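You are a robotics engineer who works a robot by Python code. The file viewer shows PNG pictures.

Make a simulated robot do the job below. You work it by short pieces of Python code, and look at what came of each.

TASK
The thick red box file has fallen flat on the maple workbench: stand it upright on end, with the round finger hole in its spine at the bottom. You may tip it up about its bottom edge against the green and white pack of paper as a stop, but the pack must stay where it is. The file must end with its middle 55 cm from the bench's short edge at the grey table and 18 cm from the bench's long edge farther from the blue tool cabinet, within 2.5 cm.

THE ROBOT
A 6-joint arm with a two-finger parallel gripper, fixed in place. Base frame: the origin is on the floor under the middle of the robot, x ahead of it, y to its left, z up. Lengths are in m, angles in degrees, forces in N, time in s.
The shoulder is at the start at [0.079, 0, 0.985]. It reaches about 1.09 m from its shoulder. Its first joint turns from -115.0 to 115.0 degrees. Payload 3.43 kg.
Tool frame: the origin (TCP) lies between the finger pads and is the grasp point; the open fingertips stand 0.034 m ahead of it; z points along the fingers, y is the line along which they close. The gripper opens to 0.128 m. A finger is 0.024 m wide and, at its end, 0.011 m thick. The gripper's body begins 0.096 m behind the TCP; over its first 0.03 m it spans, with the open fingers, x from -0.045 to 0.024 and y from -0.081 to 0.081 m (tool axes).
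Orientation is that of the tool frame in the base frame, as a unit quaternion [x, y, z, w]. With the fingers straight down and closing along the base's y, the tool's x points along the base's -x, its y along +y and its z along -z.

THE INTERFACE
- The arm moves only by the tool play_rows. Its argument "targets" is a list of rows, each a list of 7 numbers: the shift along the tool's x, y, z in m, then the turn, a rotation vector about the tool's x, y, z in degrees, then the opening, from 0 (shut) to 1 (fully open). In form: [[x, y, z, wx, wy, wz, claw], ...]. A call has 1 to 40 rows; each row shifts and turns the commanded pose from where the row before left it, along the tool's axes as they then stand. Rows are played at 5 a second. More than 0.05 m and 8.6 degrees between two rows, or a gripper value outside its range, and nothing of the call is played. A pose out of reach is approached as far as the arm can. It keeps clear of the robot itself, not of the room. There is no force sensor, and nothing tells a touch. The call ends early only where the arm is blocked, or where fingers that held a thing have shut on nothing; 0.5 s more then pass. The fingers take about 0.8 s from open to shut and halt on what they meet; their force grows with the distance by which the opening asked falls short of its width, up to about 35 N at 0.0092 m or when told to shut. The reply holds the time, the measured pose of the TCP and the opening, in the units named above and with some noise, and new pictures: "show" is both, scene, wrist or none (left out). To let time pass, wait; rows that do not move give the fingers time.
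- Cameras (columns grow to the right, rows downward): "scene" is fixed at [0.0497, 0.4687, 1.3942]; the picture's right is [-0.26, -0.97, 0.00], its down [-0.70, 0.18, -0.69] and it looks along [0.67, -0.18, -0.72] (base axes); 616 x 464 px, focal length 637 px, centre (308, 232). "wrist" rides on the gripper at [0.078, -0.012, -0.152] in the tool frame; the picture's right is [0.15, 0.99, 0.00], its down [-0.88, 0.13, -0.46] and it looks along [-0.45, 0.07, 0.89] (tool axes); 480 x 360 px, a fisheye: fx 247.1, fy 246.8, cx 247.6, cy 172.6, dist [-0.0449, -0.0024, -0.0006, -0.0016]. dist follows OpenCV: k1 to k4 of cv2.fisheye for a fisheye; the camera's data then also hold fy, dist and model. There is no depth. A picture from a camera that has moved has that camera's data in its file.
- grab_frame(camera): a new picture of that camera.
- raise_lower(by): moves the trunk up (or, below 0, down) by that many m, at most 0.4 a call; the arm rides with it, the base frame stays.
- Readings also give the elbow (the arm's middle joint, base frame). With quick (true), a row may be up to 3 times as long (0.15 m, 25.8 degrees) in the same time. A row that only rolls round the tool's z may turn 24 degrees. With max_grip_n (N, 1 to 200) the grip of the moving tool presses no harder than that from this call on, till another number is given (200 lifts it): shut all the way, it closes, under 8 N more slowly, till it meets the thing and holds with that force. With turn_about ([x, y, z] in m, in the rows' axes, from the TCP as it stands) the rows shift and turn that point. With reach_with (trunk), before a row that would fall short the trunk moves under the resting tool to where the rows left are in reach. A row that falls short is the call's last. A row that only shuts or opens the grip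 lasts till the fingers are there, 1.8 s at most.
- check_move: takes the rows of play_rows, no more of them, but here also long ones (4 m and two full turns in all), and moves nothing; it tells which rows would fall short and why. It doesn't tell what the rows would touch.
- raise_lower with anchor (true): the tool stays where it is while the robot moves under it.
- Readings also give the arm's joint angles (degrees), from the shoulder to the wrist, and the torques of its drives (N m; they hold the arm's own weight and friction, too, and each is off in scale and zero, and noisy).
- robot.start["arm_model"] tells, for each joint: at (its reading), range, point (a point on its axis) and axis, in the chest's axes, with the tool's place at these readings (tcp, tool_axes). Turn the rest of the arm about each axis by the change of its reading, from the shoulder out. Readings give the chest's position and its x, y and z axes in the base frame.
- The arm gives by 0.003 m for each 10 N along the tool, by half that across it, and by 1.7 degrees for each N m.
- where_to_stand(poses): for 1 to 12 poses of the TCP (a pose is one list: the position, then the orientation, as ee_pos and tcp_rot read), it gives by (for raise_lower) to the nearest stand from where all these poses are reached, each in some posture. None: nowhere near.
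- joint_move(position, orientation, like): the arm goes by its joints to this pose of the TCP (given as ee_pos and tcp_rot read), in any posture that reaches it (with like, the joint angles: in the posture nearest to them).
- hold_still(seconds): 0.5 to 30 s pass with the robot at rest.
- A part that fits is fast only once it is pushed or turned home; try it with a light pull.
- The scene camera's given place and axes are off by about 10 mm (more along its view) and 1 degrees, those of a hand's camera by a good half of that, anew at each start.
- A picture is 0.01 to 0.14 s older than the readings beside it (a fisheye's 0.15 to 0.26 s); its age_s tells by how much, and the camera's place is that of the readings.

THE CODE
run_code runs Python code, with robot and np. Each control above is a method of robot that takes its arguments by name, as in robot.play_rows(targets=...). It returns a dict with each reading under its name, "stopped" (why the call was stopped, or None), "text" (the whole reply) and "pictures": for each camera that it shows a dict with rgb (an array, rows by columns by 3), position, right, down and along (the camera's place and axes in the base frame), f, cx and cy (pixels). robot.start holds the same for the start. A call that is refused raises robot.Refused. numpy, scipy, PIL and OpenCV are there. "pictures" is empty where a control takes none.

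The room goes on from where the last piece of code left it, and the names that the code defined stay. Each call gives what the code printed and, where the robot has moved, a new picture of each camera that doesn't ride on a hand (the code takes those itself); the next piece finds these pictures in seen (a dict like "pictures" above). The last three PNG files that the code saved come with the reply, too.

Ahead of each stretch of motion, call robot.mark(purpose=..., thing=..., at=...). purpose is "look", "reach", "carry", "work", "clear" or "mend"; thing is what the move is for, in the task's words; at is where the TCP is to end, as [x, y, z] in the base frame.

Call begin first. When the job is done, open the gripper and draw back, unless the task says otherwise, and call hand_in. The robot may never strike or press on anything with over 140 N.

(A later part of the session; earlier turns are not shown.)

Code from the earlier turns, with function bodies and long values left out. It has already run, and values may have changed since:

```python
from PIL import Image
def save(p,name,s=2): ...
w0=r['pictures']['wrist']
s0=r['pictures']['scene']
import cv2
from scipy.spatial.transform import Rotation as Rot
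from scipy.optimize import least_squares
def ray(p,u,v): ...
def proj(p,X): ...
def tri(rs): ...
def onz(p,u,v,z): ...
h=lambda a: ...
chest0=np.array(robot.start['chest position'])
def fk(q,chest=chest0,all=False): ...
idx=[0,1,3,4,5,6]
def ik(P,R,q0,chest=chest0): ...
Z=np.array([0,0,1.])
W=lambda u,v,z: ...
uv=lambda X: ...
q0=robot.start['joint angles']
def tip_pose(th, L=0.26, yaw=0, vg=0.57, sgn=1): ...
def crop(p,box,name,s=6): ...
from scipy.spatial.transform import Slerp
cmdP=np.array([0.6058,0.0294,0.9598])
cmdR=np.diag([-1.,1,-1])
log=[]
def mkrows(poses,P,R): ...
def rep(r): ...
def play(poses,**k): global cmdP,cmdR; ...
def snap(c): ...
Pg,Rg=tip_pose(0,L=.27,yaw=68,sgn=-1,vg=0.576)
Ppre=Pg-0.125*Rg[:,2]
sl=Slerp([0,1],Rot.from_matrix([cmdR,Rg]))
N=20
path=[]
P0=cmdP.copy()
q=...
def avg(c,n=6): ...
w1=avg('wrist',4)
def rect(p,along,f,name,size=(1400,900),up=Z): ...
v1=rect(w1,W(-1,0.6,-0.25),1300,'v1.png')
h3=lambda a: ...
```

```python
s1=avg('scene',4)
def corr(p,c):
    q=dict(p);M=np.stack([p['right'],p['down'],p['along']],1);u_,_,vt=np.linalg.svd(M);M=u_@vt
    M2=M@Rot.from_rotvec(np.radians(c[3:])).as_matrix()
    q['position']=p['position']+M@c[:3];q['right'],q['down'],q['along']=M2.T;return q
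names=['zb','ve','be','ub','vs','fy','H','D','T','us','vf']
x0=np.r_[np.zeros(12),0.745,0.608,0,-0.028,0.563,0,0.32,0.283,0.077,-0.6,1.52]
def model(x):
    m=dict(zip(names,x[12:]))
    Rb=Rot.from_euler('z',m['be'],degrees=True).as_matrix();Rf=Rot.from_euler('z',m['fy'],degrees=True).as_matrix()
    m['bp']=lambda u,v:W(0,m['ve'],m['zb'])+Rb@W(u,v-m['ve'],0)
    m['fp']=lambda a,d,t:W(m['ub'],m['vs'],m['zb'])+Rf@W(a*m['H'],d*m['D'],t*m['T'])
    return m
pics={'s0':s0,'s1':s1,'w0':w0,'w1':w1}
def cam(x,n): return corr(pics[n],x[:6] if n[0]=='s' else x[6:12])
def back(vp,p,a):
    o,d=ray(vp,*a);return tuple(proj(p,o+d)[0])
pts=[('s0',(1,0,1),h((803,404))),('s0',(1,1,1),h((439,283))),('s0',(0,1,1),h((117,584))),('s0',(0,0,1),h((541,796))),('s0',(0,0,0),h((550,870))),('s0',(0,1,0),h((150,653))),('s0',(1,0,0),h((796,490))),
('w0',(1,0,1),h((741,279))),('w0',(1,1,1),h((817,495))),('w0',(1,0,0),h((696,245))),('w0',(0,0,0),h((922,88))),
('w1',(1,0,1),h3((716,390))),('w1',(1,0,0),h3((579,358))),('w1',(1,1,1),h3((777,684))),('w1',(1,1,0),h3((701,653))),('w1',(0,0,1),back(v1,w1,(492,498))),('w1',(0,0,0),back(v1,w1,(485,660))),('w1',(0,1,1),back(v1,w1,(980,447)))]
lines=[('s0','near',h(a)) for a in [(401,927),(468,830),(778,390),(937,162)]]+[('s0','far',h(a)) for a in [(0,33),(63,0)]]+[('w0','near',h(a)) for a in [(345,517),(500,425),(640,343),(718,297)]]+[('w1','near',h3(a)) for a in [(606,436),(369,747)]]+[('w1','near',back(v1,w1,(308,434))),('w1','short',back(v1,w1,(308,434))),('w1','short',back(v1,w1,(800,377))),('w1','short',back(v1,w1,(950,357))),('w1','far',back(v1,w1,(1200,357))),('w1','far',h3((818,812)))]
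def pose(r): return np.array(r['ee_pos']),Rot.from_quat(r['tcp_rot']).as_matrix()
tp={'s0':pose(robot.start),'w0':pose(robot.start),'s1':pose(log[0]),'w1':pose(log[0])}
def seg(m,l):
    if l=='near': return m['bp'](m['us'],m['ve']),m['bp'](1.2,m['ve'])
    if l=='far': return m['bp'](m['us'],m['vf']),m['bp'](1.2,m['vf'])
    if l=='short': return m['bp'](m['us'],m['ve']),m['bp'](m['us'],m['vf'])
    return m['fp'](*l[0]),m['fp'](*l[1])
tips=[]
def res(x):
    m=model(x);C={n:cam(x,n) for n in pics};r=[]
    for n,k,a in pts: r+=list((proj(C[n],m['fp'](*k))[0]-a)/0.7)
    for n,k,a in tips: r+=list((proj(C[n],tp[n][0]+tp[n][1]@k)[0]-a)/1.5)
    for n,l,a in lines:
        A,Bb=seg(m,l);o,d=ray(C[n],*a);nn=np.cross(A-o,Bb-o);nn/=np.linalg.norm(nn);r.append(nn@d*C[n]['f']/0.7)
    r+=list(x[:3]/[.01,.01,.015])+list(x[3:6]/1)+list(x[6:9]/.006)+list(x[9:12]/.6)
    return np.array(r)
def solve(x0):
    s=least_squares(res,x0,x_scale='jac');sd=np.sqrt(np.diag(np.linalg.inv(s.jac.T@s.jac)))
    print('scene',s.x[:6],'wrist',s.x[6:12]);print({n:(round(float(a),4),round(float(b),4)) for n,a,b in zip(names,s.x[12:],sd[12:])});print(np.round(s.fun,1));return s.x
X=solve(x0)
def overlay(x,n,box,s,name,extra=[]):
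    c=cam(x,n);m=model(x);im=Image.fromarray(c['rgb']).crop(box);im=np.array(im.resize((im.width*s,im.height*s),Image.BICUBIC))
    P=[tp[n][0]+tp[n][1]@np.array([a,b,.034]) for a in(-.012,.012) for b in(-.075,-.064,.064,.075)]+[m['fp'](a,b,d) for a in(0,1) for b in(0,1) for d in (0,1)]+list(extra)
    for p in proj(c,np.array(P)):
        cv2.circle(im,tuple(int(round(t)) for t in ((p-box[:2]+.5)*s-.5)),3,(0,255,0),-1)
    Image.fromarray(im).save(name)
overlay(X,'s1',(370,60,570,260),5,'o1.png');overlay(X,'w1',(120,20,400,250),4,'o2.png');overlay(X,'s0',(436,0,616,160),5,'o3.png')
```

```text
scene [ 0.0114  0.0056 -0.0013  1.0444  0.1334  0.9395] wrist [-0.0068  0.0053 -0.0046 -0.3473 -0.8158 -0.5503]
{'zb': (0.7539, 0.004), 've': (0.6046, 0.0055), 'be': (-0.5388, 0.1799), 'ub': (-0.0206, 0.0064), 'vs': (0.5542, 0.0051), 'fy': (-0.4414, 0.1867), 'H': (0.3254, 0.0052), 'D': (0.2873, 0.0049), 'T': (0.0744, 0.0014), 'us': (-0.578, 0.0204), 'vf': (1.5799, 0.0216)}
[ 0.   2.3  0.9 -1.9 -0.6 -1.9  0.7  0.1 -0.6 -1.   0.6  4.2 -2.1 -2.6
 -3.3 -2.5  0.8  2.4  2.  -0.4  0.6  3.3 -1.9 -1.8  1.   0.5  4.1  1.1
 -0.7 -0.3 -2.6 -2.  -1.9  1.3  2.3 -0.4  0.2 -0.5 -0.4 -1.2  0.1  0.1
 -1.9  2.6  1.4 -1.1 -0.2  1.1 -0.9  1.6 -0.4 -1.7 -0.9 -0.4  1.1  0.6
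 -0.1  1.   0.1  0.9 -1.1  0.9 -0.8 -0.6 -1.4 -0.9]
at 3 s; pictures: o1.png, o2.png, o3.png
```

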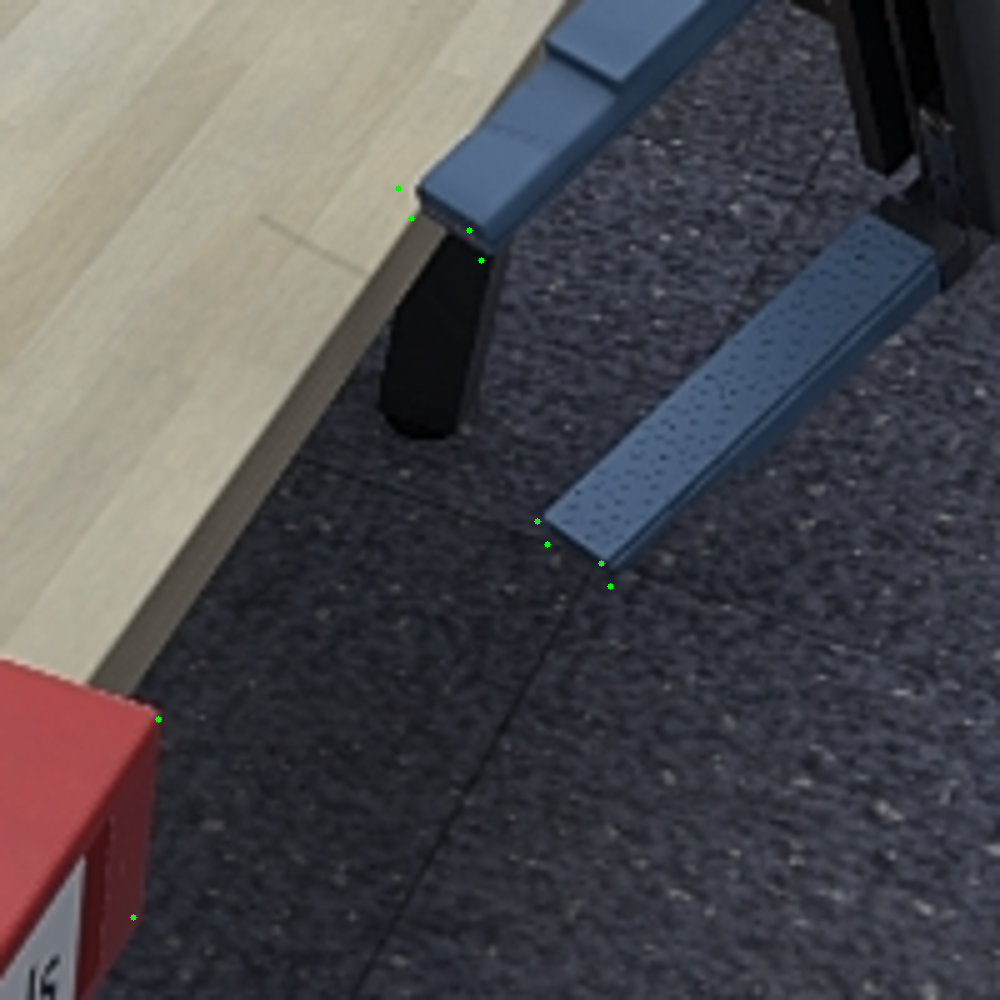

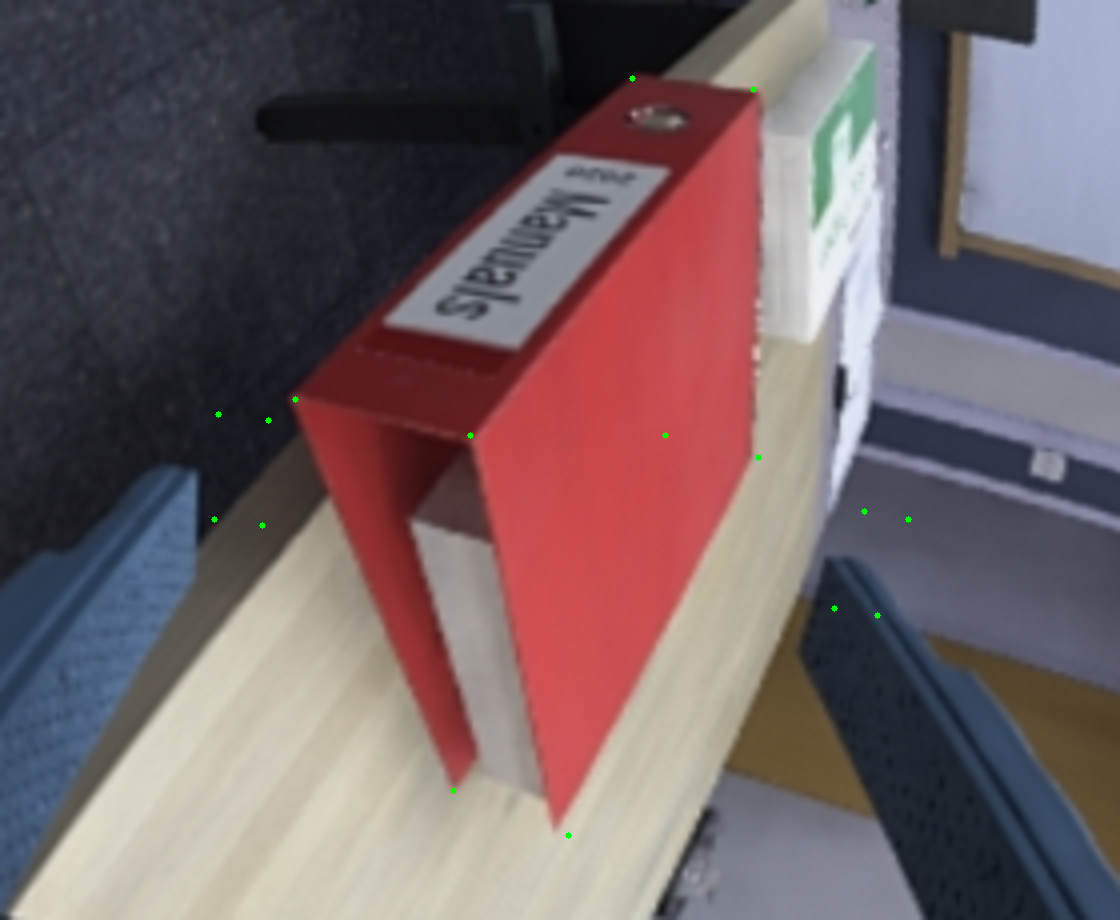

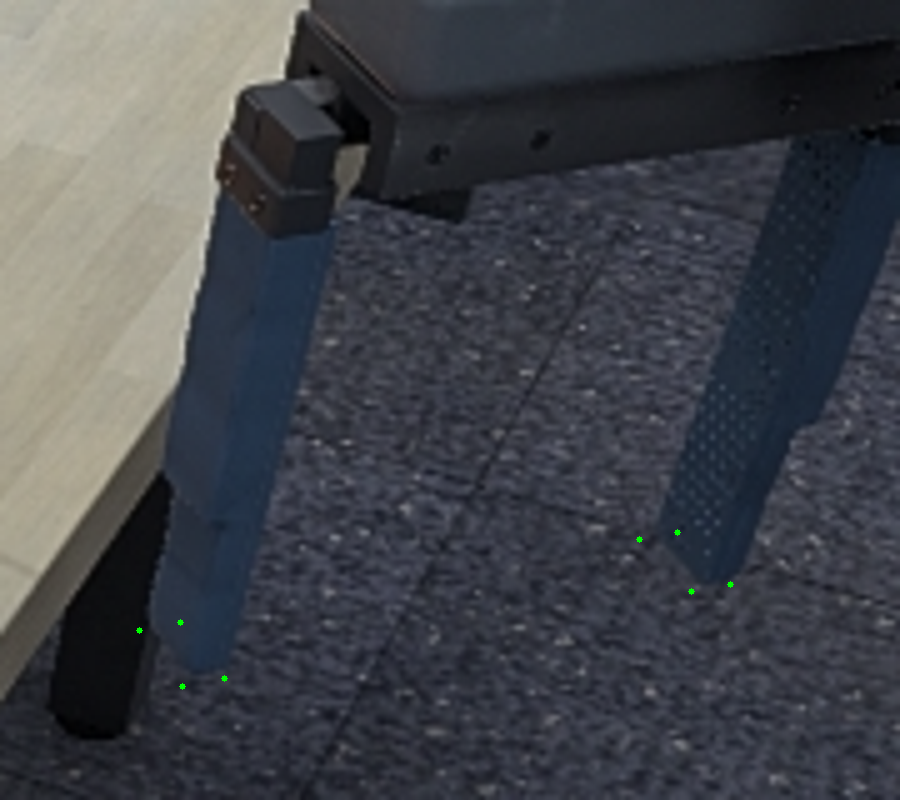

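```python
names=['zb','ve','be','ub','vs','fy','H','D','T','us','vf','T2','tz']
def model(x):
    m=dict(zip(names,x[12:]))
    Rb=Rot.from_euler('z',m['be'],degrees=True).as_matrix();Rf=Rot.from_euler('z',m['fy'],degrees=True).as_matrix()
    m['bp']=lambda u,v:W(0,m['ve'],m['zb'])+Rb@W(u,v-m['ve'],0)
    m['fp']=lambda a,d,t:W(m['ub'],m['vs'],m['zb'])+Rf@W(a*m['H'],d*m['D']+t*m['T']*(m['T']-m['T2'])/2/m['D'],t*(m['T']*(1-d)+d*m['T2']))
    return m
def un(a,box,s): return ((a[0]+.5)/s-.5+box[0],(a[1]+.5)/s-.5+box[1])
tips=[('w1',(.012,-.064),un((197,472),(120,20),4)),('w1',(-.012,-.064),un((195,578),(120,20),4)),('w1',(.012,.064),un((826,560),(120,20),4)),('w1',(-.012,.064),un((800,652),(120,20),4)),
('s1',(-.012,-.064),un((543,519),(370,60),5)),('s1',(.012,-.064),un((606,562),(370,60),5)),('s1',(-.012,.075),un((416,186),(370,60),5)),('s1',(.012,.064),un((494,254),(370,60),5)),
('s0',(-.012,-.064),un((657,535),(436,0),5)),('s0',(.012,-.064),un((707,585),(436,0),5)),('s0',(-.012,.075),un((152,622),(436,0),5)),('s0',(.012,.064),un((229,668),(436,0),5))]
def res(x):
    m=model(x);C={n:cam(x,n) for n in pics};r=[]
    for n,k,a in pts: r+=list((proj(C[n],m['fp'](*k))[0]-a)/0.7)
    for n,k,a in tips: r+=list((proj(C[n],tp[n][0]+tp[n][1]@np.r_[k,m['tz']])[0]-a)/1.5)
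    for n,l,a in lines:
        A,Bb=seg(m,l);o,d=ray(C[n],*a);nn=np.cross(A-o,Bb-o);nn/=np.linalg.norm(nn);r.append(nn@d*C[n]['f']/0.7)
    r+=list(x[:3]/[.01,.01,.015])+list(x[3:6]/1)+list(x[6:9]/.006)+list(x[9:12]/.6)+[(m['tz']-.034)/.002]
    return np.array(r)
X=solve(np.r_[x0,0.07,0.034])
overlay(X,'s1',(40,100,560,450),2,'o1.png');overlay(X,'w1',(120,20,400,250),4,'o2.png');overlay(X,'w0',(280,20,480,270),4,'o3.png')
```

```text
scene [ 0.0073 -0.0127  0.0183 -0.1567  0.9607  0.1934] wrist [ 0.0075 -0.0032 -0.001  -0.3327 -1.5732 -0.2491]
{'zb': (0.765, 0.0016), 've': (0.5962, 0.0017), 'be': (-0.7663, 0.1653), 'ub': (-0.0142, 0.0031), 'vs': (0.5469, 0.0014), 'fy': (-0.6608, 0.1746), 'H': (0.3124, 0.0024), 'D': (0.278, 0.0024), 'T': (0.0766, 0.001), 'us': (-0.5256, 0.0152), 'vf': (1.4859, 0.011), 'T2': (0.063, 0.0011), 'tz': (0.0298, 0.001)}
[ 1.   0.2  0.5 -0.1  0.5  0.6  0.6 -0.6 -0.2  0.9 -0.7 -0.4 -1.7 -1.
 -1.5  0.2  0.3  1.4  0.9 -1.4  1.9  0.1  1.1 -0.2 -0.1  0.2  0.  -0.5
  0.4 -0.3 -0.4 -0.8 -2.7  1.6 -0.9 -0.1  0.8 -0.6  1.  -0.6 -0.2 -1.
 -0.8  0.4 -0.2 -0.5  0.2 -0.2 -0.4 -1.   0.3 -0.1 -0.5 -0.3 -0.1  0.5
 -1.5 -0.2 -0.2  0.6  0.3 -0.5 -0.4 -1.2 -0.1  0.2 -1.4  3.   1.5 -1.
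 -0.5  0.2 -0.4  0.3  0.2 -0.6 -0.3 -0.3  0.7 -1.3  1.2 -0.2  1.   0.2
  1.2 -0.5 -0.2 -0.6 -2.6 -0.4 -2.1]
at 3 s; pictures: o1.png, o2.png, o3.png
```

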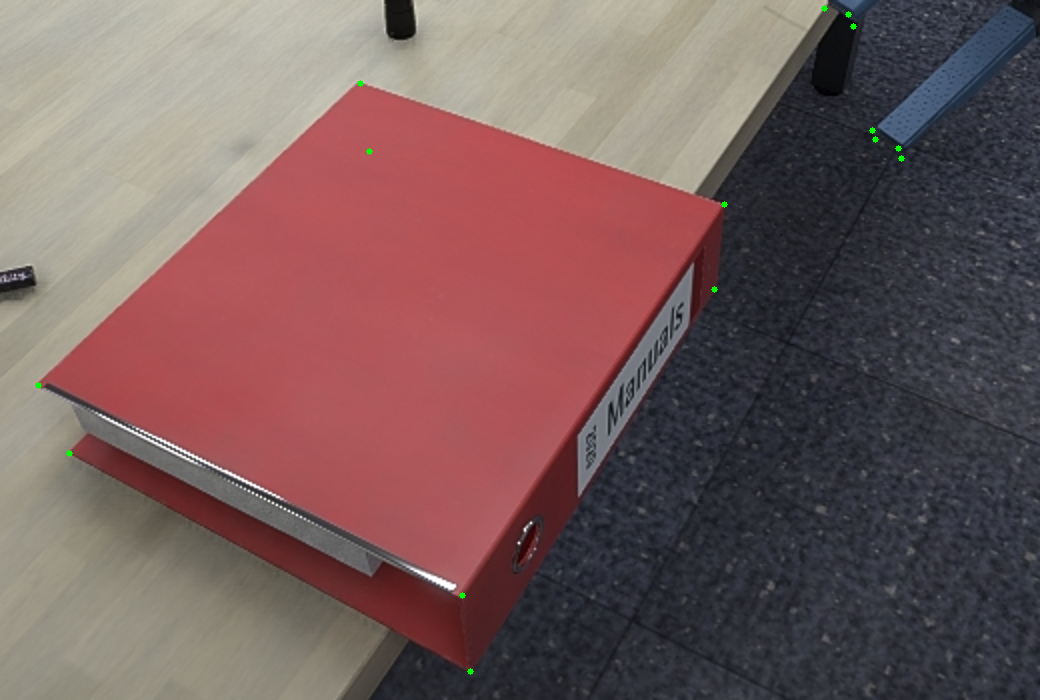

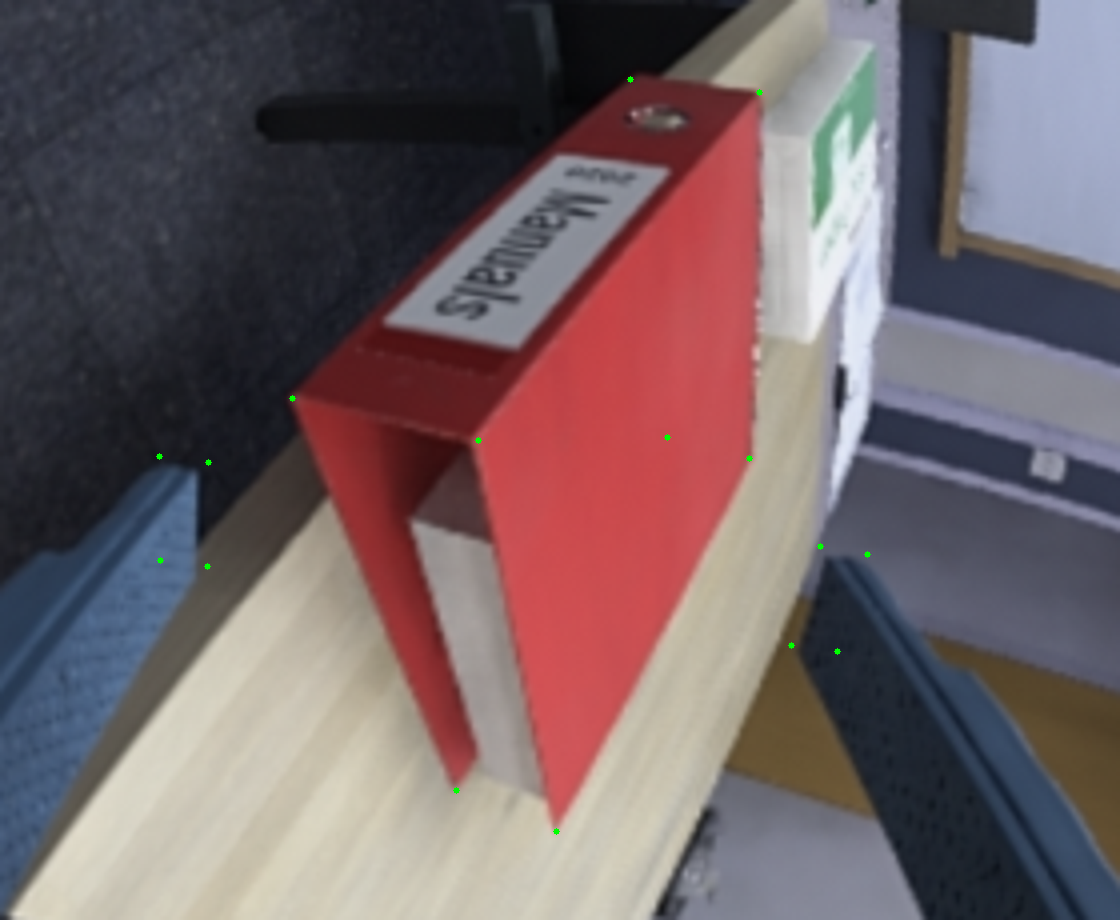

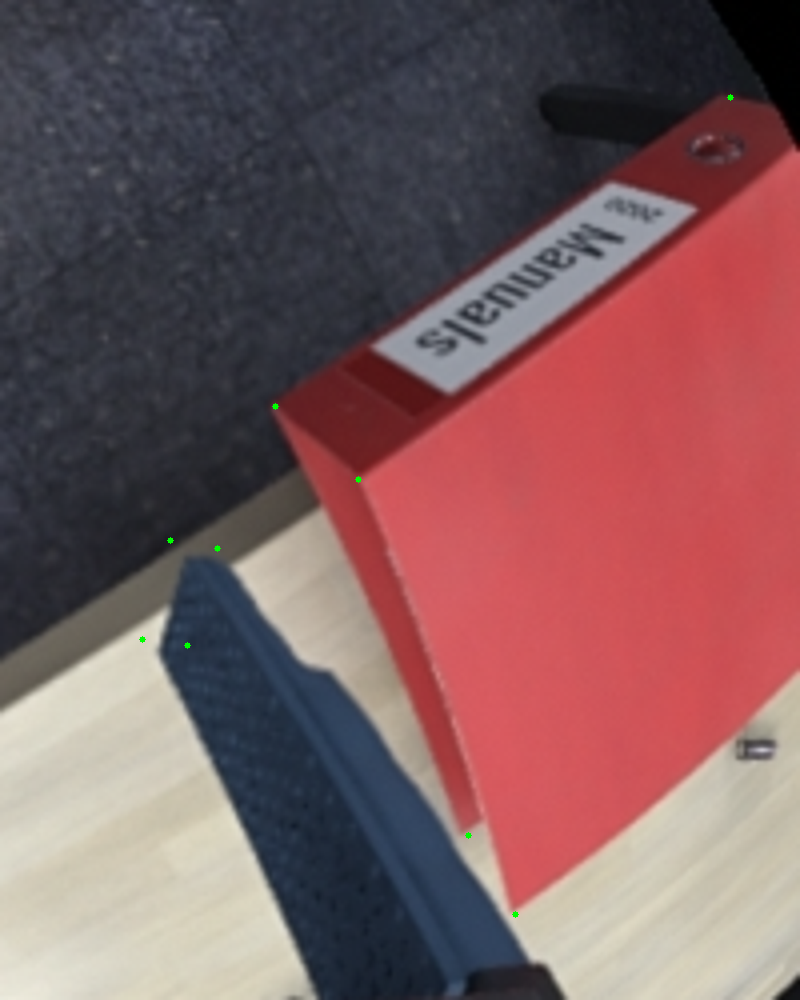

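```python
m=model(X);F0=m['fp'](0,0,0);E0=m['bp'](0,m['ve'])
ang=np.radians(-45.0)
U=np.array([np.cos(ang),np.sin(ang),0]);V=np.array([-np.sin(ang),np.cos(ang),0]);B=np.stack([U,V,Z],1)
X[12+1]=uv(E0)[1];X[12+2]+=.7;X[12+3],X[12+4]=uv(F0)[:2];X[12+5]+=.7
X=solve(X);m=model(X)
ub=m['ub'];zb=0.762
Pg,Rg=tip_pose(0,L=.265,yaw=68,sgn=-1,vg=0.563)
Ppre=Pg-0.115*Rg[:,2];print(uv(Pg),uv(Ppre))
def bez(P,s):
    P=[np.array(p) for p in P]
    while len(P)>1:P=[(1-s)*a+s*b for a,b in zip(P,P[1:])]
    return P[0]
sl=Slerp([0,1],Rot.from_matrix([cmdR,Rg]))
path=[(bez([cmdP,W(0.395,0.498,0.81),Ppre],i/8),sl(min(1,i/6)).as_matrix(),1.0) for i in range(1,9)]
robot.mark(purpose='reach',thing='red box file',at=Pg.tolist())
r=play(path)
def avg(c,n=6):
    rs=[robot.grab_frame(camera=c) for i in range(n)];ps=[r['pictures'][c] for r in rs];p=dict(ps[0])
    p['rgb']=np.mean([x['rgb'].astype(float) for x in ps],0).round().astype(np.uint8)
    for k in('position','right','down','along'): p[k]=np.mean([x[k] for x in ps],0)
    return p
s2=avg('scene',3);w2=avg('wrist',4)
pics.update(s2=s2,w2=w2);tp['s2']=tp['w2']=pose(r)
overlay(X,'s2',(340,100,540,300),5,'o1.png');overlay(X,'w2',(120,0,400,280),4,'o2.png')
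```

```text
scene [ 0.0073 -0.0127  0.0183 -0.1567  0.9607  0.1934] wrist [ 0.0075 -0.0032 -0.001  -0.3327 -1.5732 -0.2491]
{'zb': (0.765, 0.0016), 've': (0.5961, 0.0017), 'be': (-0.0663, 0.1653), 'ub': (-0.0209, 0.0031), 'vs': (0.5466, 0.0014), 'fy': (0.0392, 0.1746), 'H': (0.3124, 0.0024), 'D': (0.278, 0.0024), 'T': (0.0766, 0.001), 'us': (-0.5329, 0.0152), 'vf': (1.4859, 0.011), 'T2': (0.063, 0.0011), 'tz': (0.0298, 0.001)}
[ 1.   0.2  0.5 -0.1  0.5  0.6  0.6 -0.6 -0.2  0.9 -0.7 -0.4 -1.7 -1.
 -1.5  0.2  0.3  1.4  0.9 -1.4  1.9  0.1  1.1 -0.2 -0.1  0.2  0.  -0.5
  0.4 -0.3 -0.4 -0.8 -2.7  1.6 -0.9 -0.1  0.8 -0.6  1.  -0.6 -0.2 -1.
 -0.8  0.4 -0.2 -0.5  0.2 -0.2 -0.4 -1.   0.3 -0.1 -0.5 -0.3 -0.1  0.5
 -1.5 -0.2 -0.2  0.6  0.3 -0.5 -0.4 -1.2 -0.1  0.2 -1.4  3.   1.5 -1.
 -0.5  0.2 -0.4  0.3  0.2 -0.6 -0.3 -0.3  0.7 -1.3  1.2 -0.2  1.   0.2
  1.2 -0.5 -0.2 -0.6 -2.6 -0.4 -2.1]
[0.2441 0.563  0.801 ] [0.3508 0.5199 0.801 ]
t 4.6 stopped None uvz [0.3515 0.5198 0.801 ] err [ 0.0007 -0.0001  0.    ] roterr(tool) [-0.1588 -0.1576 -0.0323] gap 0.1282
 q [10.0, 62.8, 0.0, 86.1, 61.2, 106.4, -63.1] tau [-0.45, -32.59, -0.15, -6.74, 0.66, 1.0, 0.18] chest [0.078, 0.0005, 0.984]
at 5 s; pictures: scene, o1.png, o2.png
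```

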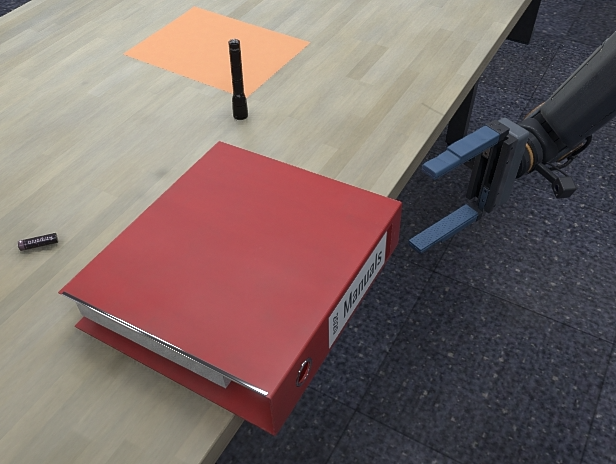

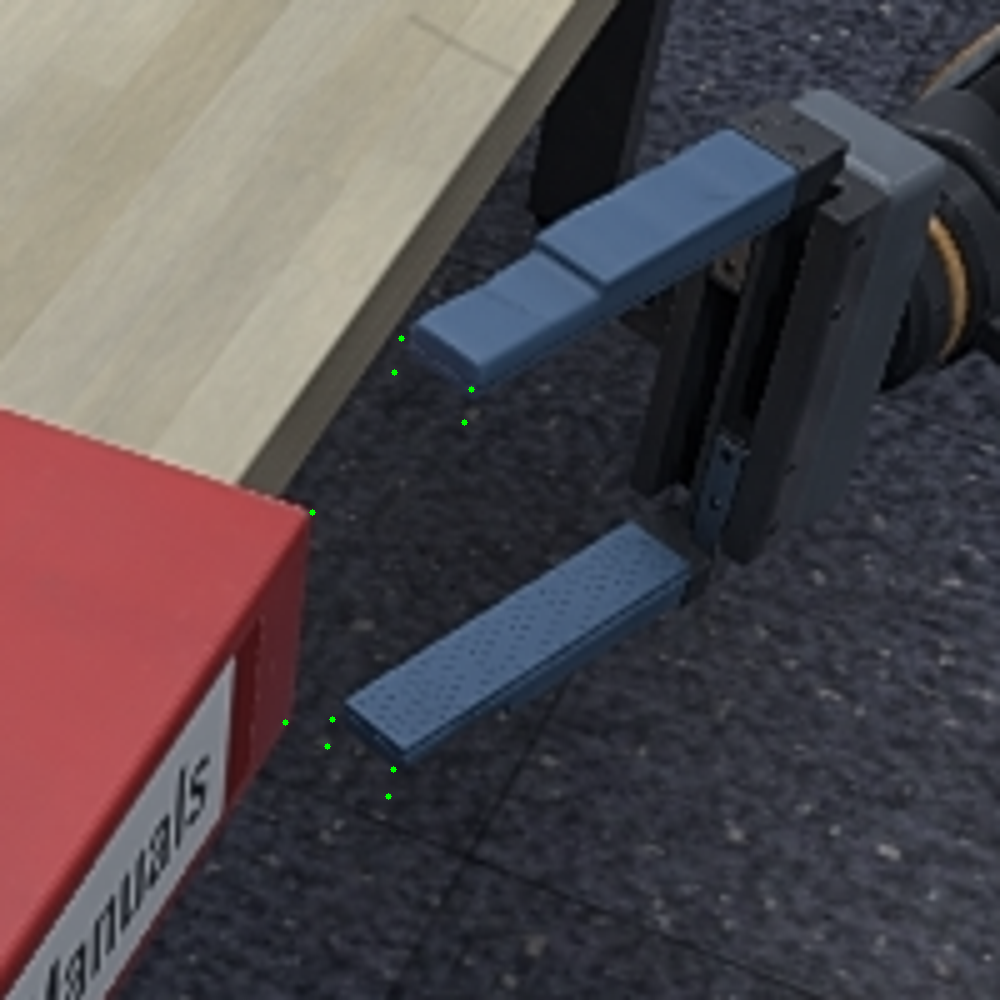

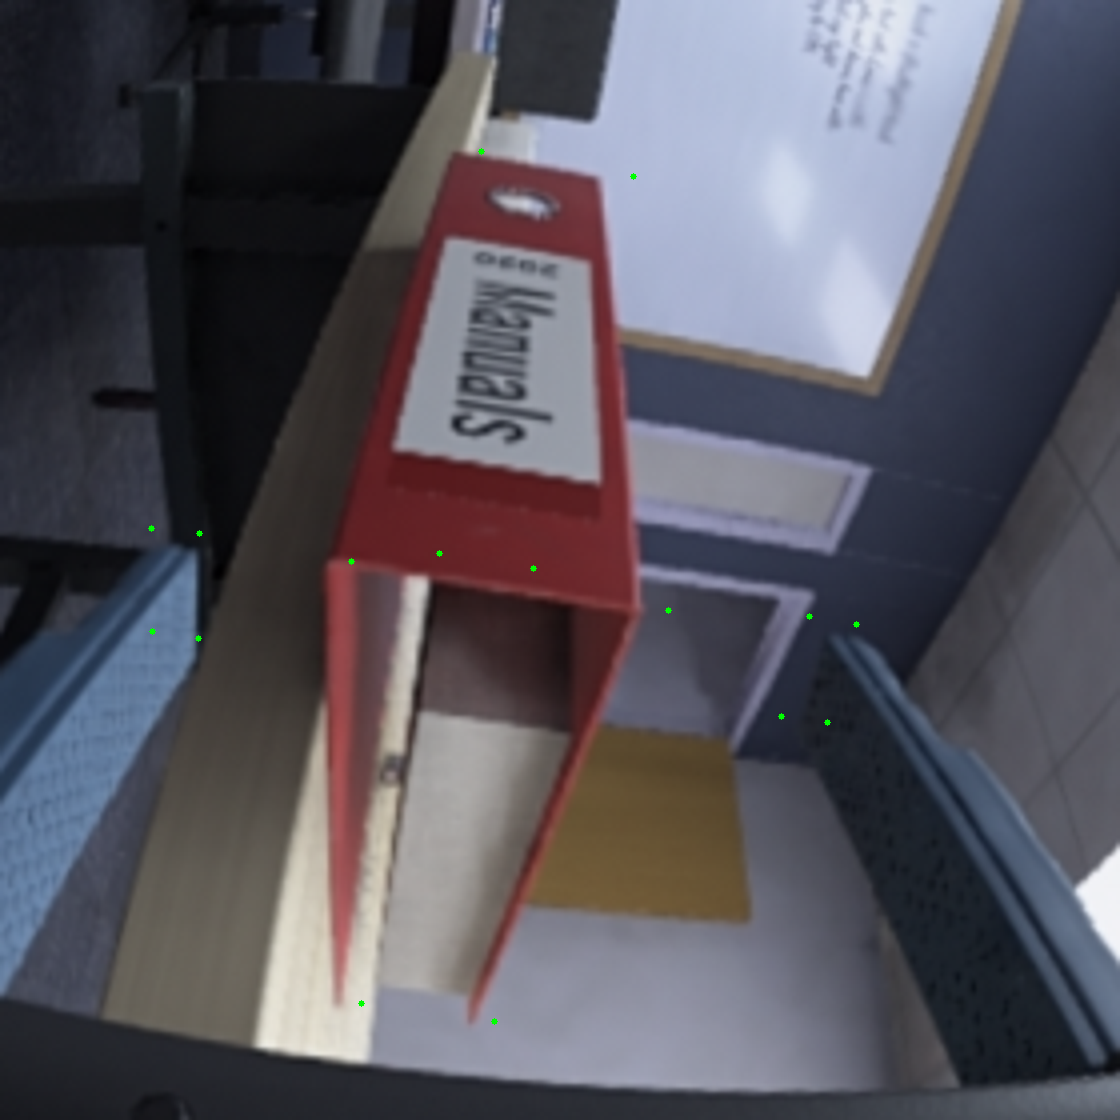

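```python
b2=(120,0)
pts+=[('w2',(1,0,0),un((329,562),b2,4)),('w2',(1,0,1),un((640,609),b2,4)),('w2',(0,0,0),un((453,152),b2,4)),('w2',(0,0,1),un((600,178),b2,4)),('w2',(1,1,0),un((335,1008),b2,4)),('w2',(1,1,1),un((475,1025),b2,4))]
lines+=[('w2','near',un(a,b2,4)) for a in [(324,703),(254,1046),(488,55)]]+[('w2','short',un((488,55),b2,4))]
tips+=[('s2',(-.012,-.064),un((346,704),(340,100),5)),('s2',(.012,-.064),un((405,750),(340,100),5)),('s2',(-.012,.075),un((412,322),(340,100),5)),('s2',(.012,.075),un((482,370),(340,100),5))]
free={'wb1':[('w1',h3((1358,330))),('w2',un((879,395),b2,4))],
'win1':[('w1',h3((1353,388))),('w2',un((873,467),b2,4))],
'win2':[('w1',h3((1323,455))),('w2',un((835,553),b2,4))],
'door1':[('w1',h3((1307,485))),('w2',un((814,593),b2,4))],
'door2':[('w1',h3((1237,591))),('w2',un((730,740),b2,4))],
'lab1':[('w1',un((384,324),(120,20),4)),('w2',un((393,449),b2,4)),('w0',un((373,347),(280,20),4)),('s0',h((770,527)))],
'lab2':[('w1',un((518,349),(120,20),4)),('w2',un((601,483),b2,4)),('w0',un((452,393),(280,20),4)),('s0',h((774,462)))],
'lab3':[('w1',un((670,167),(120,20),4)),('w2',un((590,260),b2,4)),('w0',un((698,209),(280,20),4)),('s0',h((658,633)))],
'lab4':[('w1',un((558,154),(120,20),4)),('w2',un((446,236),b2,4)),('w0',un((612,182),(280,20),4)),('s0',h((659,698)))],
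'batt':[('w2',un((391,769),b2,4)),('w0',un((756,749),(280,20),4)),('s0',h((76,484)))],
}
fn=list(free);NX=25
def res(x):
    m=model(x);C={n:cam(x,n) for n in pics};r=[]
    wn=[n for n in pics if n[0]=='w']
    for i,n in enumerate(wn):
        e=x[NX+3*i:NX+3*i+3];C[n]=corr(C[n],np.r_[0,0,0,e])
    for n,k,a in pts: r+=list((proj(C[n],m['fp'](*k))[0]-a)/0.7)
    for n,k,a in tips: r+=list((proj(C[n],tp[n][0]+tp[n][1]@np.r_[k,m['tz']])[0]-a)/1.5)
    for n,l,a in lines:
        A,Bb=seg(m,l);o,d=ray(C[n],*a);nn=np.cross(A-o,Bb-o);nn/=np.linalg.norm(nn);r.append(nn@d*C[n]['f']/0.7)
    for k,obs in free.items():
        P,_=tri([ray(C[n],*a) for n,a in obs])
        for n,a in obs: r+=list((proj(C[n],P)[0]-a)/0.5)
    r+=list(x[:3]/[.01,.01,.015])+list(x[3:6]/1)+list(x[6:9]/.006)+list(x[9:12]/.6)+[(m['tz']-.034)/.01]+list(x[NX:]/0.12)
    return np.array(r)
X=solve(np.r_[X[:25],np.zeros(9)])
overlay(X,'s2',(340,100,540,300),5,'o1.png');overlay(X,'w2',(120,0,400,280),4,'o2.png')
```

```text
scene [ 0.0009 -0.0057  0.0103  0.0886  1.0366  0.3074] wrist [ 0.0049 -0.0058  0.0028 -0.2983 -0.4114  0.1576]
{'zb': (0.763, 0.0008), 've': (0.599, 0.0012), 'be': (-0.1925, 0.163), 'ub': (-0.029, 0.0019), 'vs': (0.5494, 0.0011), 'fy': (-0.0424, 0.16), 'H': (0.3154, 0.0016), 'D': (0.2798, 0.0016), 'T': (0.0765, 0.0006), 'us': (-0.5737, 0.0141), 'vf': (1.5029, 0.0076), 'T2': (0.0647, 0.0009), 'tz': (0.0336, 0.001)}
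[ 0.7  0.7  0.7 -0.2  0.2  0.2  0.4 -0.6 -0.7  0.7 -0.9  0.3 -2.1 -1.1
 -0.9 -0.2 -0.8  1.   0.1 -1.6 -0.2 -0.1  1.7 -0.4  0.2  0.3  0.5  0.
 -0.1  0.2 -1.3 -1.  -3.3  1.5 -1.4 -0.3 -1.8  0.5  0.  -0.2 -0.5  0.2
  0.9 -0.7  1.2 -0.3 -0.3 -0.3  1.1  0.   1.3  0.2  0.5 -0.5 -0.2  0.9
 -0.2 -0.7  0.1 -0.5 -0.3 -0.9  0.4 -0.1 -0.5  0.1 -0.1  0.7 -0.3  0.
  0.9  0.6  0.1  0.2  0.3  0.6  0.5  0.4  0.5  0.6  0.5 -0.3 -0.7 -1.7
  0.2  0.3 -0.7  3.   0.9 -2.  -0.5  1.  -1.4  0.6 -0.3 -1.2 -1.9 -1.
 -0.2  1.4  3.2  3.7 -0.   0.4  0.  -0.4 -0.1  0.4  0.  -0.4 -0.   0.
  0.  -0.  -0.   0.1  0.  -0.1 -0.2  0.5  0.1 -0.5 -0.3 -0.9 -0.6 -0.6
 -0.1 -0.4 -1.2 -2.   0.9 -0.4 -0.7 -0.1 -0.7  0.1 -0.3 -0.3 -0.6  1.2
  0.1  0.4  0.8 -0.7  1.6  1.  -1.2  0.2  0.4 -0.2  0.7 -0.5 -0.4 -0.9
  0.   0.4  0.4  0.4  0.8  1.6  0.1 -0.6  0.7  0.1  1.   0.3  0.8 -1.
  0.5 -0.5 -0.7  0.3 -0.   0.1  1.3  0.2 -0.4 -5.6 -1.9  0.2  4.1  1.7]
at 5 s; pictures: o1.png, o2.png
```

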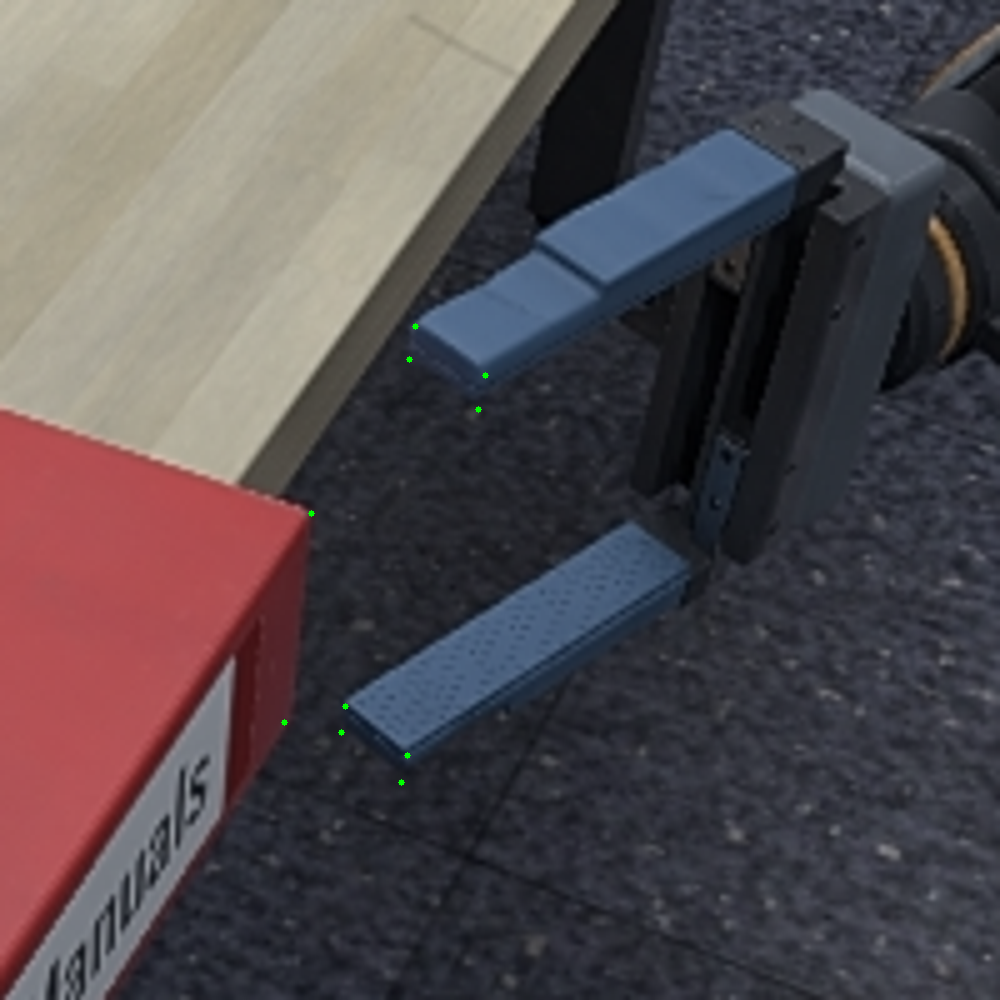

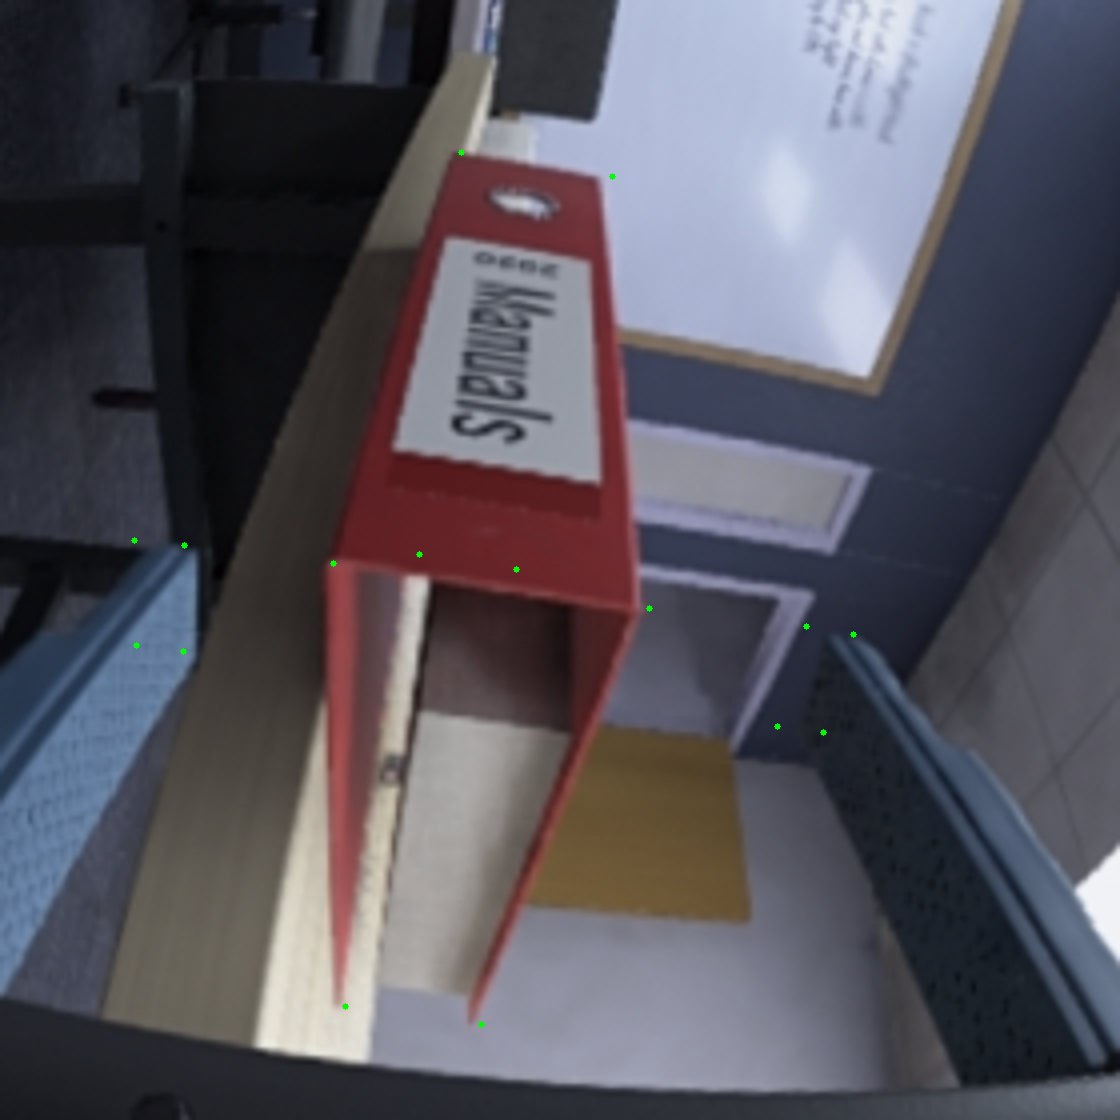

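```python
names=['zb','ve','be','ub','vs','fy','H','D','T','us','vf','T2','tz','t0','t1','sk']
NX=28
def model(x):
    m=dict(zip(names,x[12:]))
    Rb=Rot.from_euler('z',m['be'],degrees=True).as_matrix();Rf=Rot.from_euler('z',m['fy'],degrees=True).as_matrix()
    m['bp']=lambda u,v:W(0,m['ve'],m['zb'])+Rb@W(u,v-m['ve'],0)
    m['fp']=lambda a,d,t:W(m['ub'],m['vs'],m['zb']+m['t1'])+Rf@W(a*m['H'],d*m['D']+t*m['sk'],d*m['t0']+t*(m['T']*(1-d)+d*m['T2']))
    return m
res_=res
res=lambda x:np.r_[res_(x),x[26]/.001]
X=solve(np.r_[X[:25],0,0,0,np.zeros(9)])
m=model(X)
c=cam(X,'w1')
for a in [(542,432),(812,392),(392,358)]: print('pack',uv(onz(c,*back(v1,w1,a),m['zb']+.052)))
```

```text
scene [-0.001  -0.0064  0.0112  0.04    1.1922  0.2521] wrist [ 0.0052 -0.0059  0.0027 -0.319  -0.5297  0.2497]
{'zb': (0.7621, 0.0009), 've': (0.5994, 0.0012), 'be': (-0.2398, 0.1649), 'ub': (-0.0285, 0.0019), 'vs': (0.5489, 0.0012), 'fy': (-0.1266, 0.1636), 'H': (0.3153, 0.0016), 'D': (0.2796, 0.0016), 'T': (0.0754, 0.0007), 'us': (-0.5726, 0.0147), 'vf': (1.4995, 0.008), 'T2': (0.065, 0.0011), 'tz': (0.0333, 0.001), 't0': (-0.0019, 0.0013), 't1': (0.0017, 0.0006), 'sk': (0.0029, 0.0006)}
[ 0.3  0.8  0.5 -0.3 -0.3 -0.1 -0.2 -0.8 -0.   0.5 -0.2  0.8 -1.3 -1.3
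 -0.9  0.2 -0.9  1.   0.1 -1.9  0.1 -0.5  1.5 -0.   0.6 -0.1  0.4  0.1
 -0.5 -0.1 -1.5 -0.8 -2.8  1.1 -1.5 -0.2 -0.4  0.  -0.3  0.2  0.1 -0.1
  0.6 -0.4  1.  -0.3 -0.2 -0.   1.2  0.2  1.4  0.3  0.6 -0.5 -0.1  0.9
 -0.2 -0.7  0.  -0.4 -0.1 -0.9  0.5 -0.1 -0.5  0.2 -0.1  0.8 -0.3  0.
  0.9  0.7 -0.1  0.2  0.2  0.7  0.6  0.5  0.6  0.7  0.6 -0.2 -0.5 -1.6
  0.1  0.3 -0.6  3.   0.9 -2.  -0.6  0.9 -1.6  0.4 -0.2 -1.  -1.8 -0.8
 -0.8  0.6  2.9  3.4 -0.   0.4  0.  -0.4 -0.1  0.4  0.  -0.4  0.  -0.
 -0.   0.  -0.   0.   0.  -0.  -0.1  0.5  0.1 -0.5 -0.3 -0.8 -0.5 -0.5
 -0.1 -0.4 -1.2 -1.8  0.8 -0.3 -0.5 -0.2 -0.7  0.2 -0.3 -0.2 -0.6  1.3
  0.1  0.4  0.9 -0.7  1.6  1.  -1.2  0.2  0.4 -0.2  0.7 -0.5 -0.3 -0.9
  0.1  0.6  0.3  0.1  0.6  1.5 -0.1 -0.6  0.7  0.   1.2  0.3  0.9 -1.
  0.4 -0.5 -0.9  0.4 -0.1  0.4  1.3 -0.1 -0.5 -5.5 -1.9 -0.   4.1  2.1
  1.7]
pack [-0.2994  0.6945  0.8141]
pack [-0.3299  0.935   0.8141]
pack [-0.6809  0.7152  0.8141]
at 5 s; pictures: none, as the robot has not moved
```

```python
ub=-0.028;zb=0.7625
Pg,Rg=tip_pose(0,L=.262,yaw=68,sgn=-1,vg=0.566)
P0=cmdP.copy()
path=[(P0+(Pg-P0)*s,Rg,1.0) for s in (0.18,0.42,0.66,0.85,0.96,1)]+[(Pg,Rg,0.0)]
robot.mark(purpose='reach',thing='red box file',at=Pg.tolist())
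r=play(path)
s3=avg('scene',2);w3=avg('wrist',3);save(w3,'w3.png');crop(s3,(300,120,540,300),'c1.png',4)
```

```text
t 7.9 stopped None uvz [0.2331 0.5668 0.803 ] err [-0.0009  0.0008  0.0015] roterr(tool) [ 0.253  -0.1576  0.3823] gap 0.0778
 q [-0.4, 58.1, 0.0, 98.2, 69.3, 98.6, -67.6] tau [-0.49, -32.98, -0.49, -6.56, 1.29, 2.6, 0.03] chest [0.0781, 0.0006, 0.9839]
at 8 s; pictures: scene, w3.png, c1.png
```

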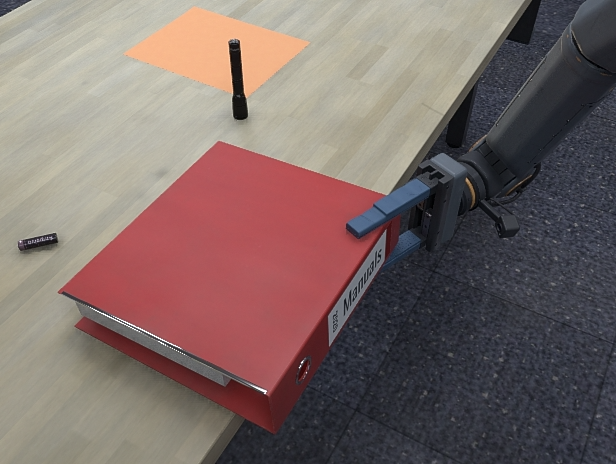

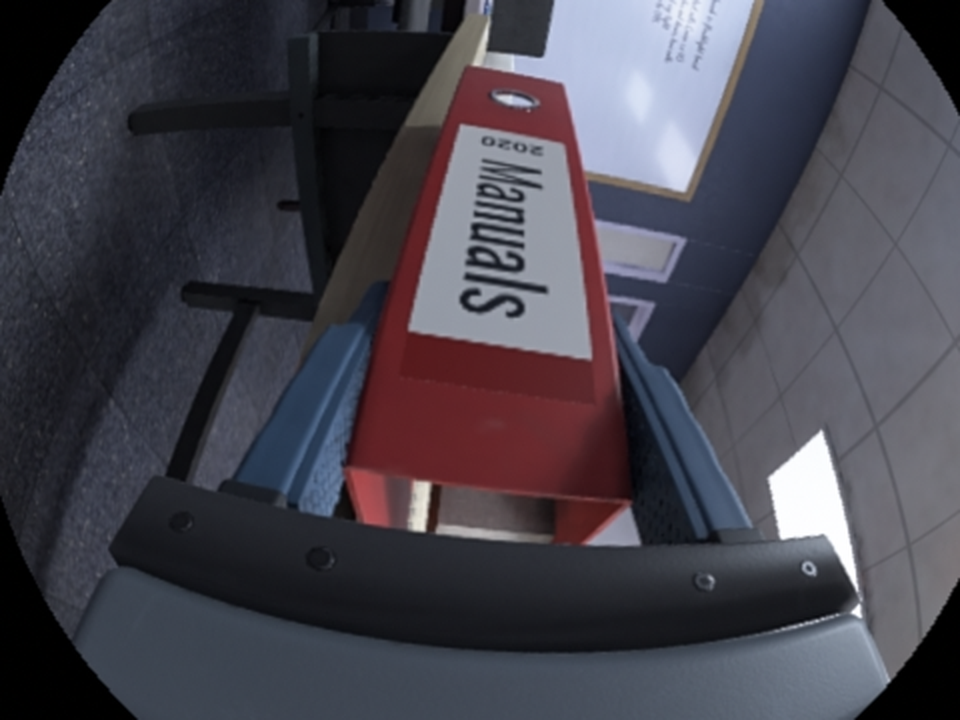

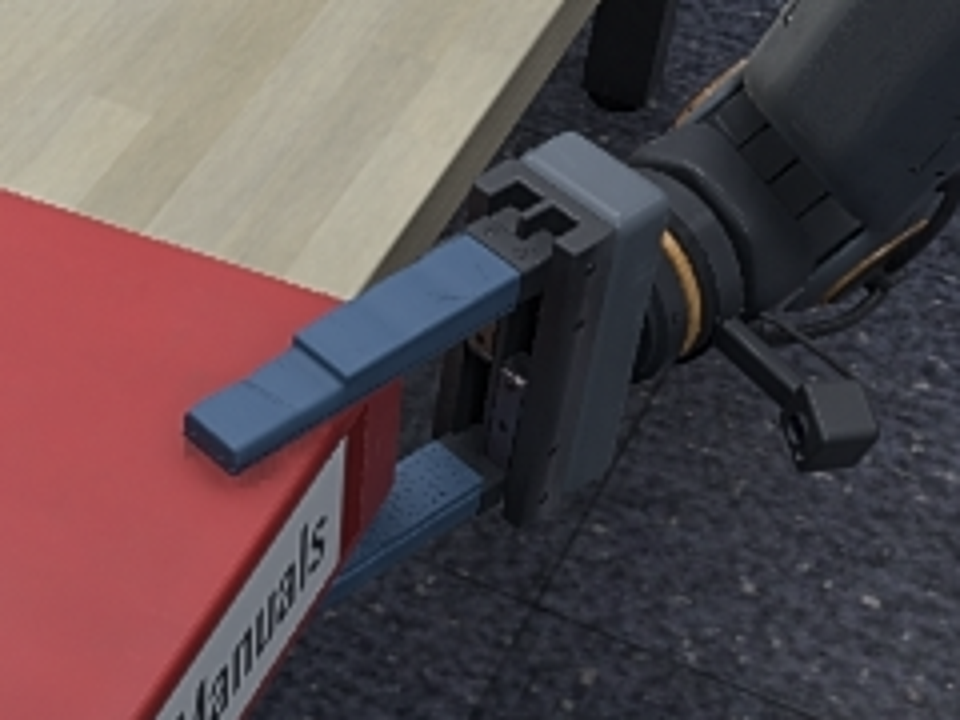

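```python
TP=lambda th:tip_pose(th,L=.262,yaw=68,sgn=-1,vg=0.566)
ths=[1.5,4.5,9,14,19,24,28,30]
print(robot.check_move(targets=mkrows([(*TP(t),0.) for t in range(5,91,5)],cmdP,cmdR))['text'])
robot.mark(purpose='work',thing='red box file',at=TP(90)[0].tolist())
r=play([(*TP(t),0.) for t in ths])
w4=avg('wrist',3);save(w4,'w4.png');s4=snap('scene')
```

```text
every row is in reach
t 10.5 stopped None uvz [0.1807 0.5674 0.9293] err [0.0013 0.0014 0.002 ] roterr(tool) [0.2271 0.0157 0.0441] gap 0.0779
 q [-7.0, 26.9, 0.0, 112.9, 62.2, 76.7, -61.9] tau [-1.71, -26.8, -0.05, -10.0, 2.12, 2.38, -0.17] chest [0.0782, 0.0006, 0.9839]
at 11 s; pictures: scene, w4.png
```

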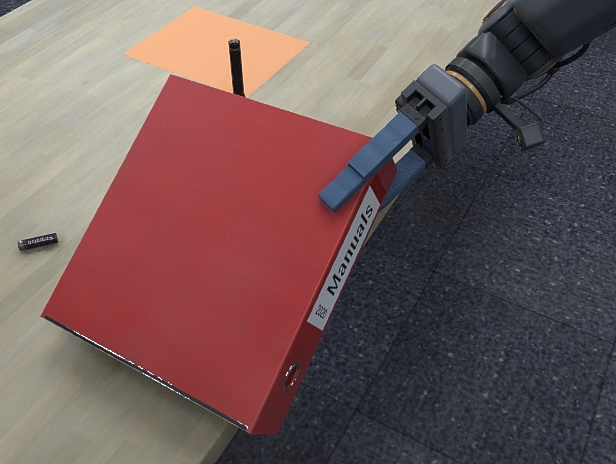

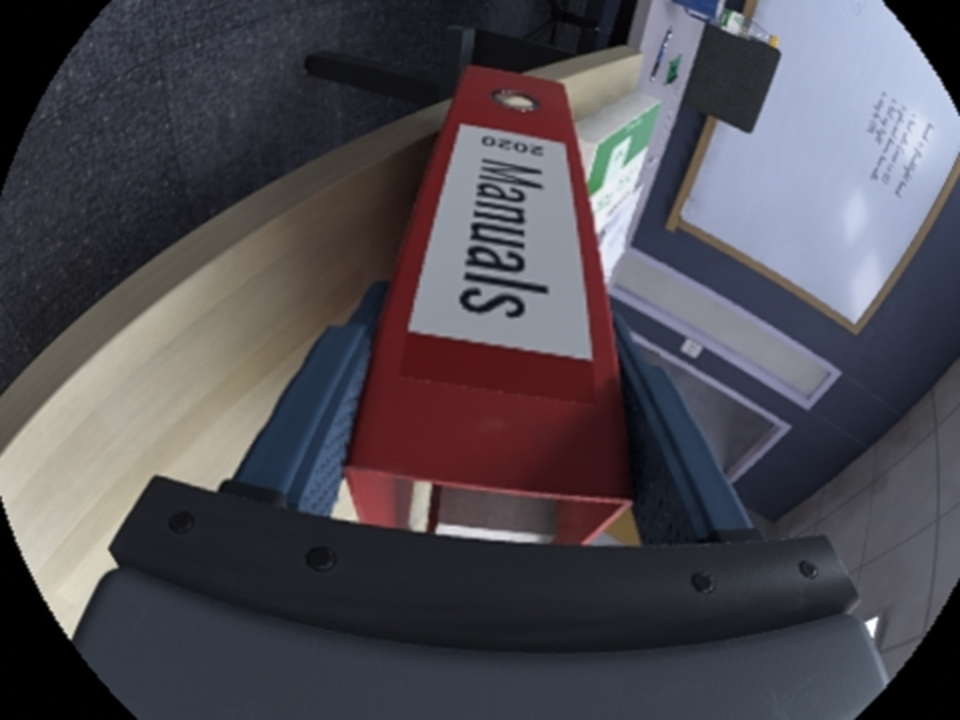

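```python
tp['w4']=pose(r)
ths=[32,36,41,46,51,56,61,66,71,76,80.5,84.5,87.5,89.3,90]
robot.mark(purpose='work',thing='red box file',at=TP(90)[0].tolist())
r=play([(*TP(t),0.) for t in ths])
w5=avg('wrist',5);save(w5,'w5.png',3);s5=avg('scene',2);tp['w5']=tp['s5']=pose(r)
```

```text
t 14.0 stopped None uvz [-0.0668  0.5659  1.0263] err [ 0.0002 -0.0001  0.0018] roterr(tool) [-0.1035 -0.3829 -0.0578] gap 0.0779
 q [-61.5, -0.6, 0.0, 116.6, -9.1, 42.8, 21.9] tau [-0.95, -16.82, -0.21, -15.68, -0.02, -1.33, 0.22] chest [0.078, 0.0007, 0.9839]
at 14 s; pictures: scene, w5.png
```

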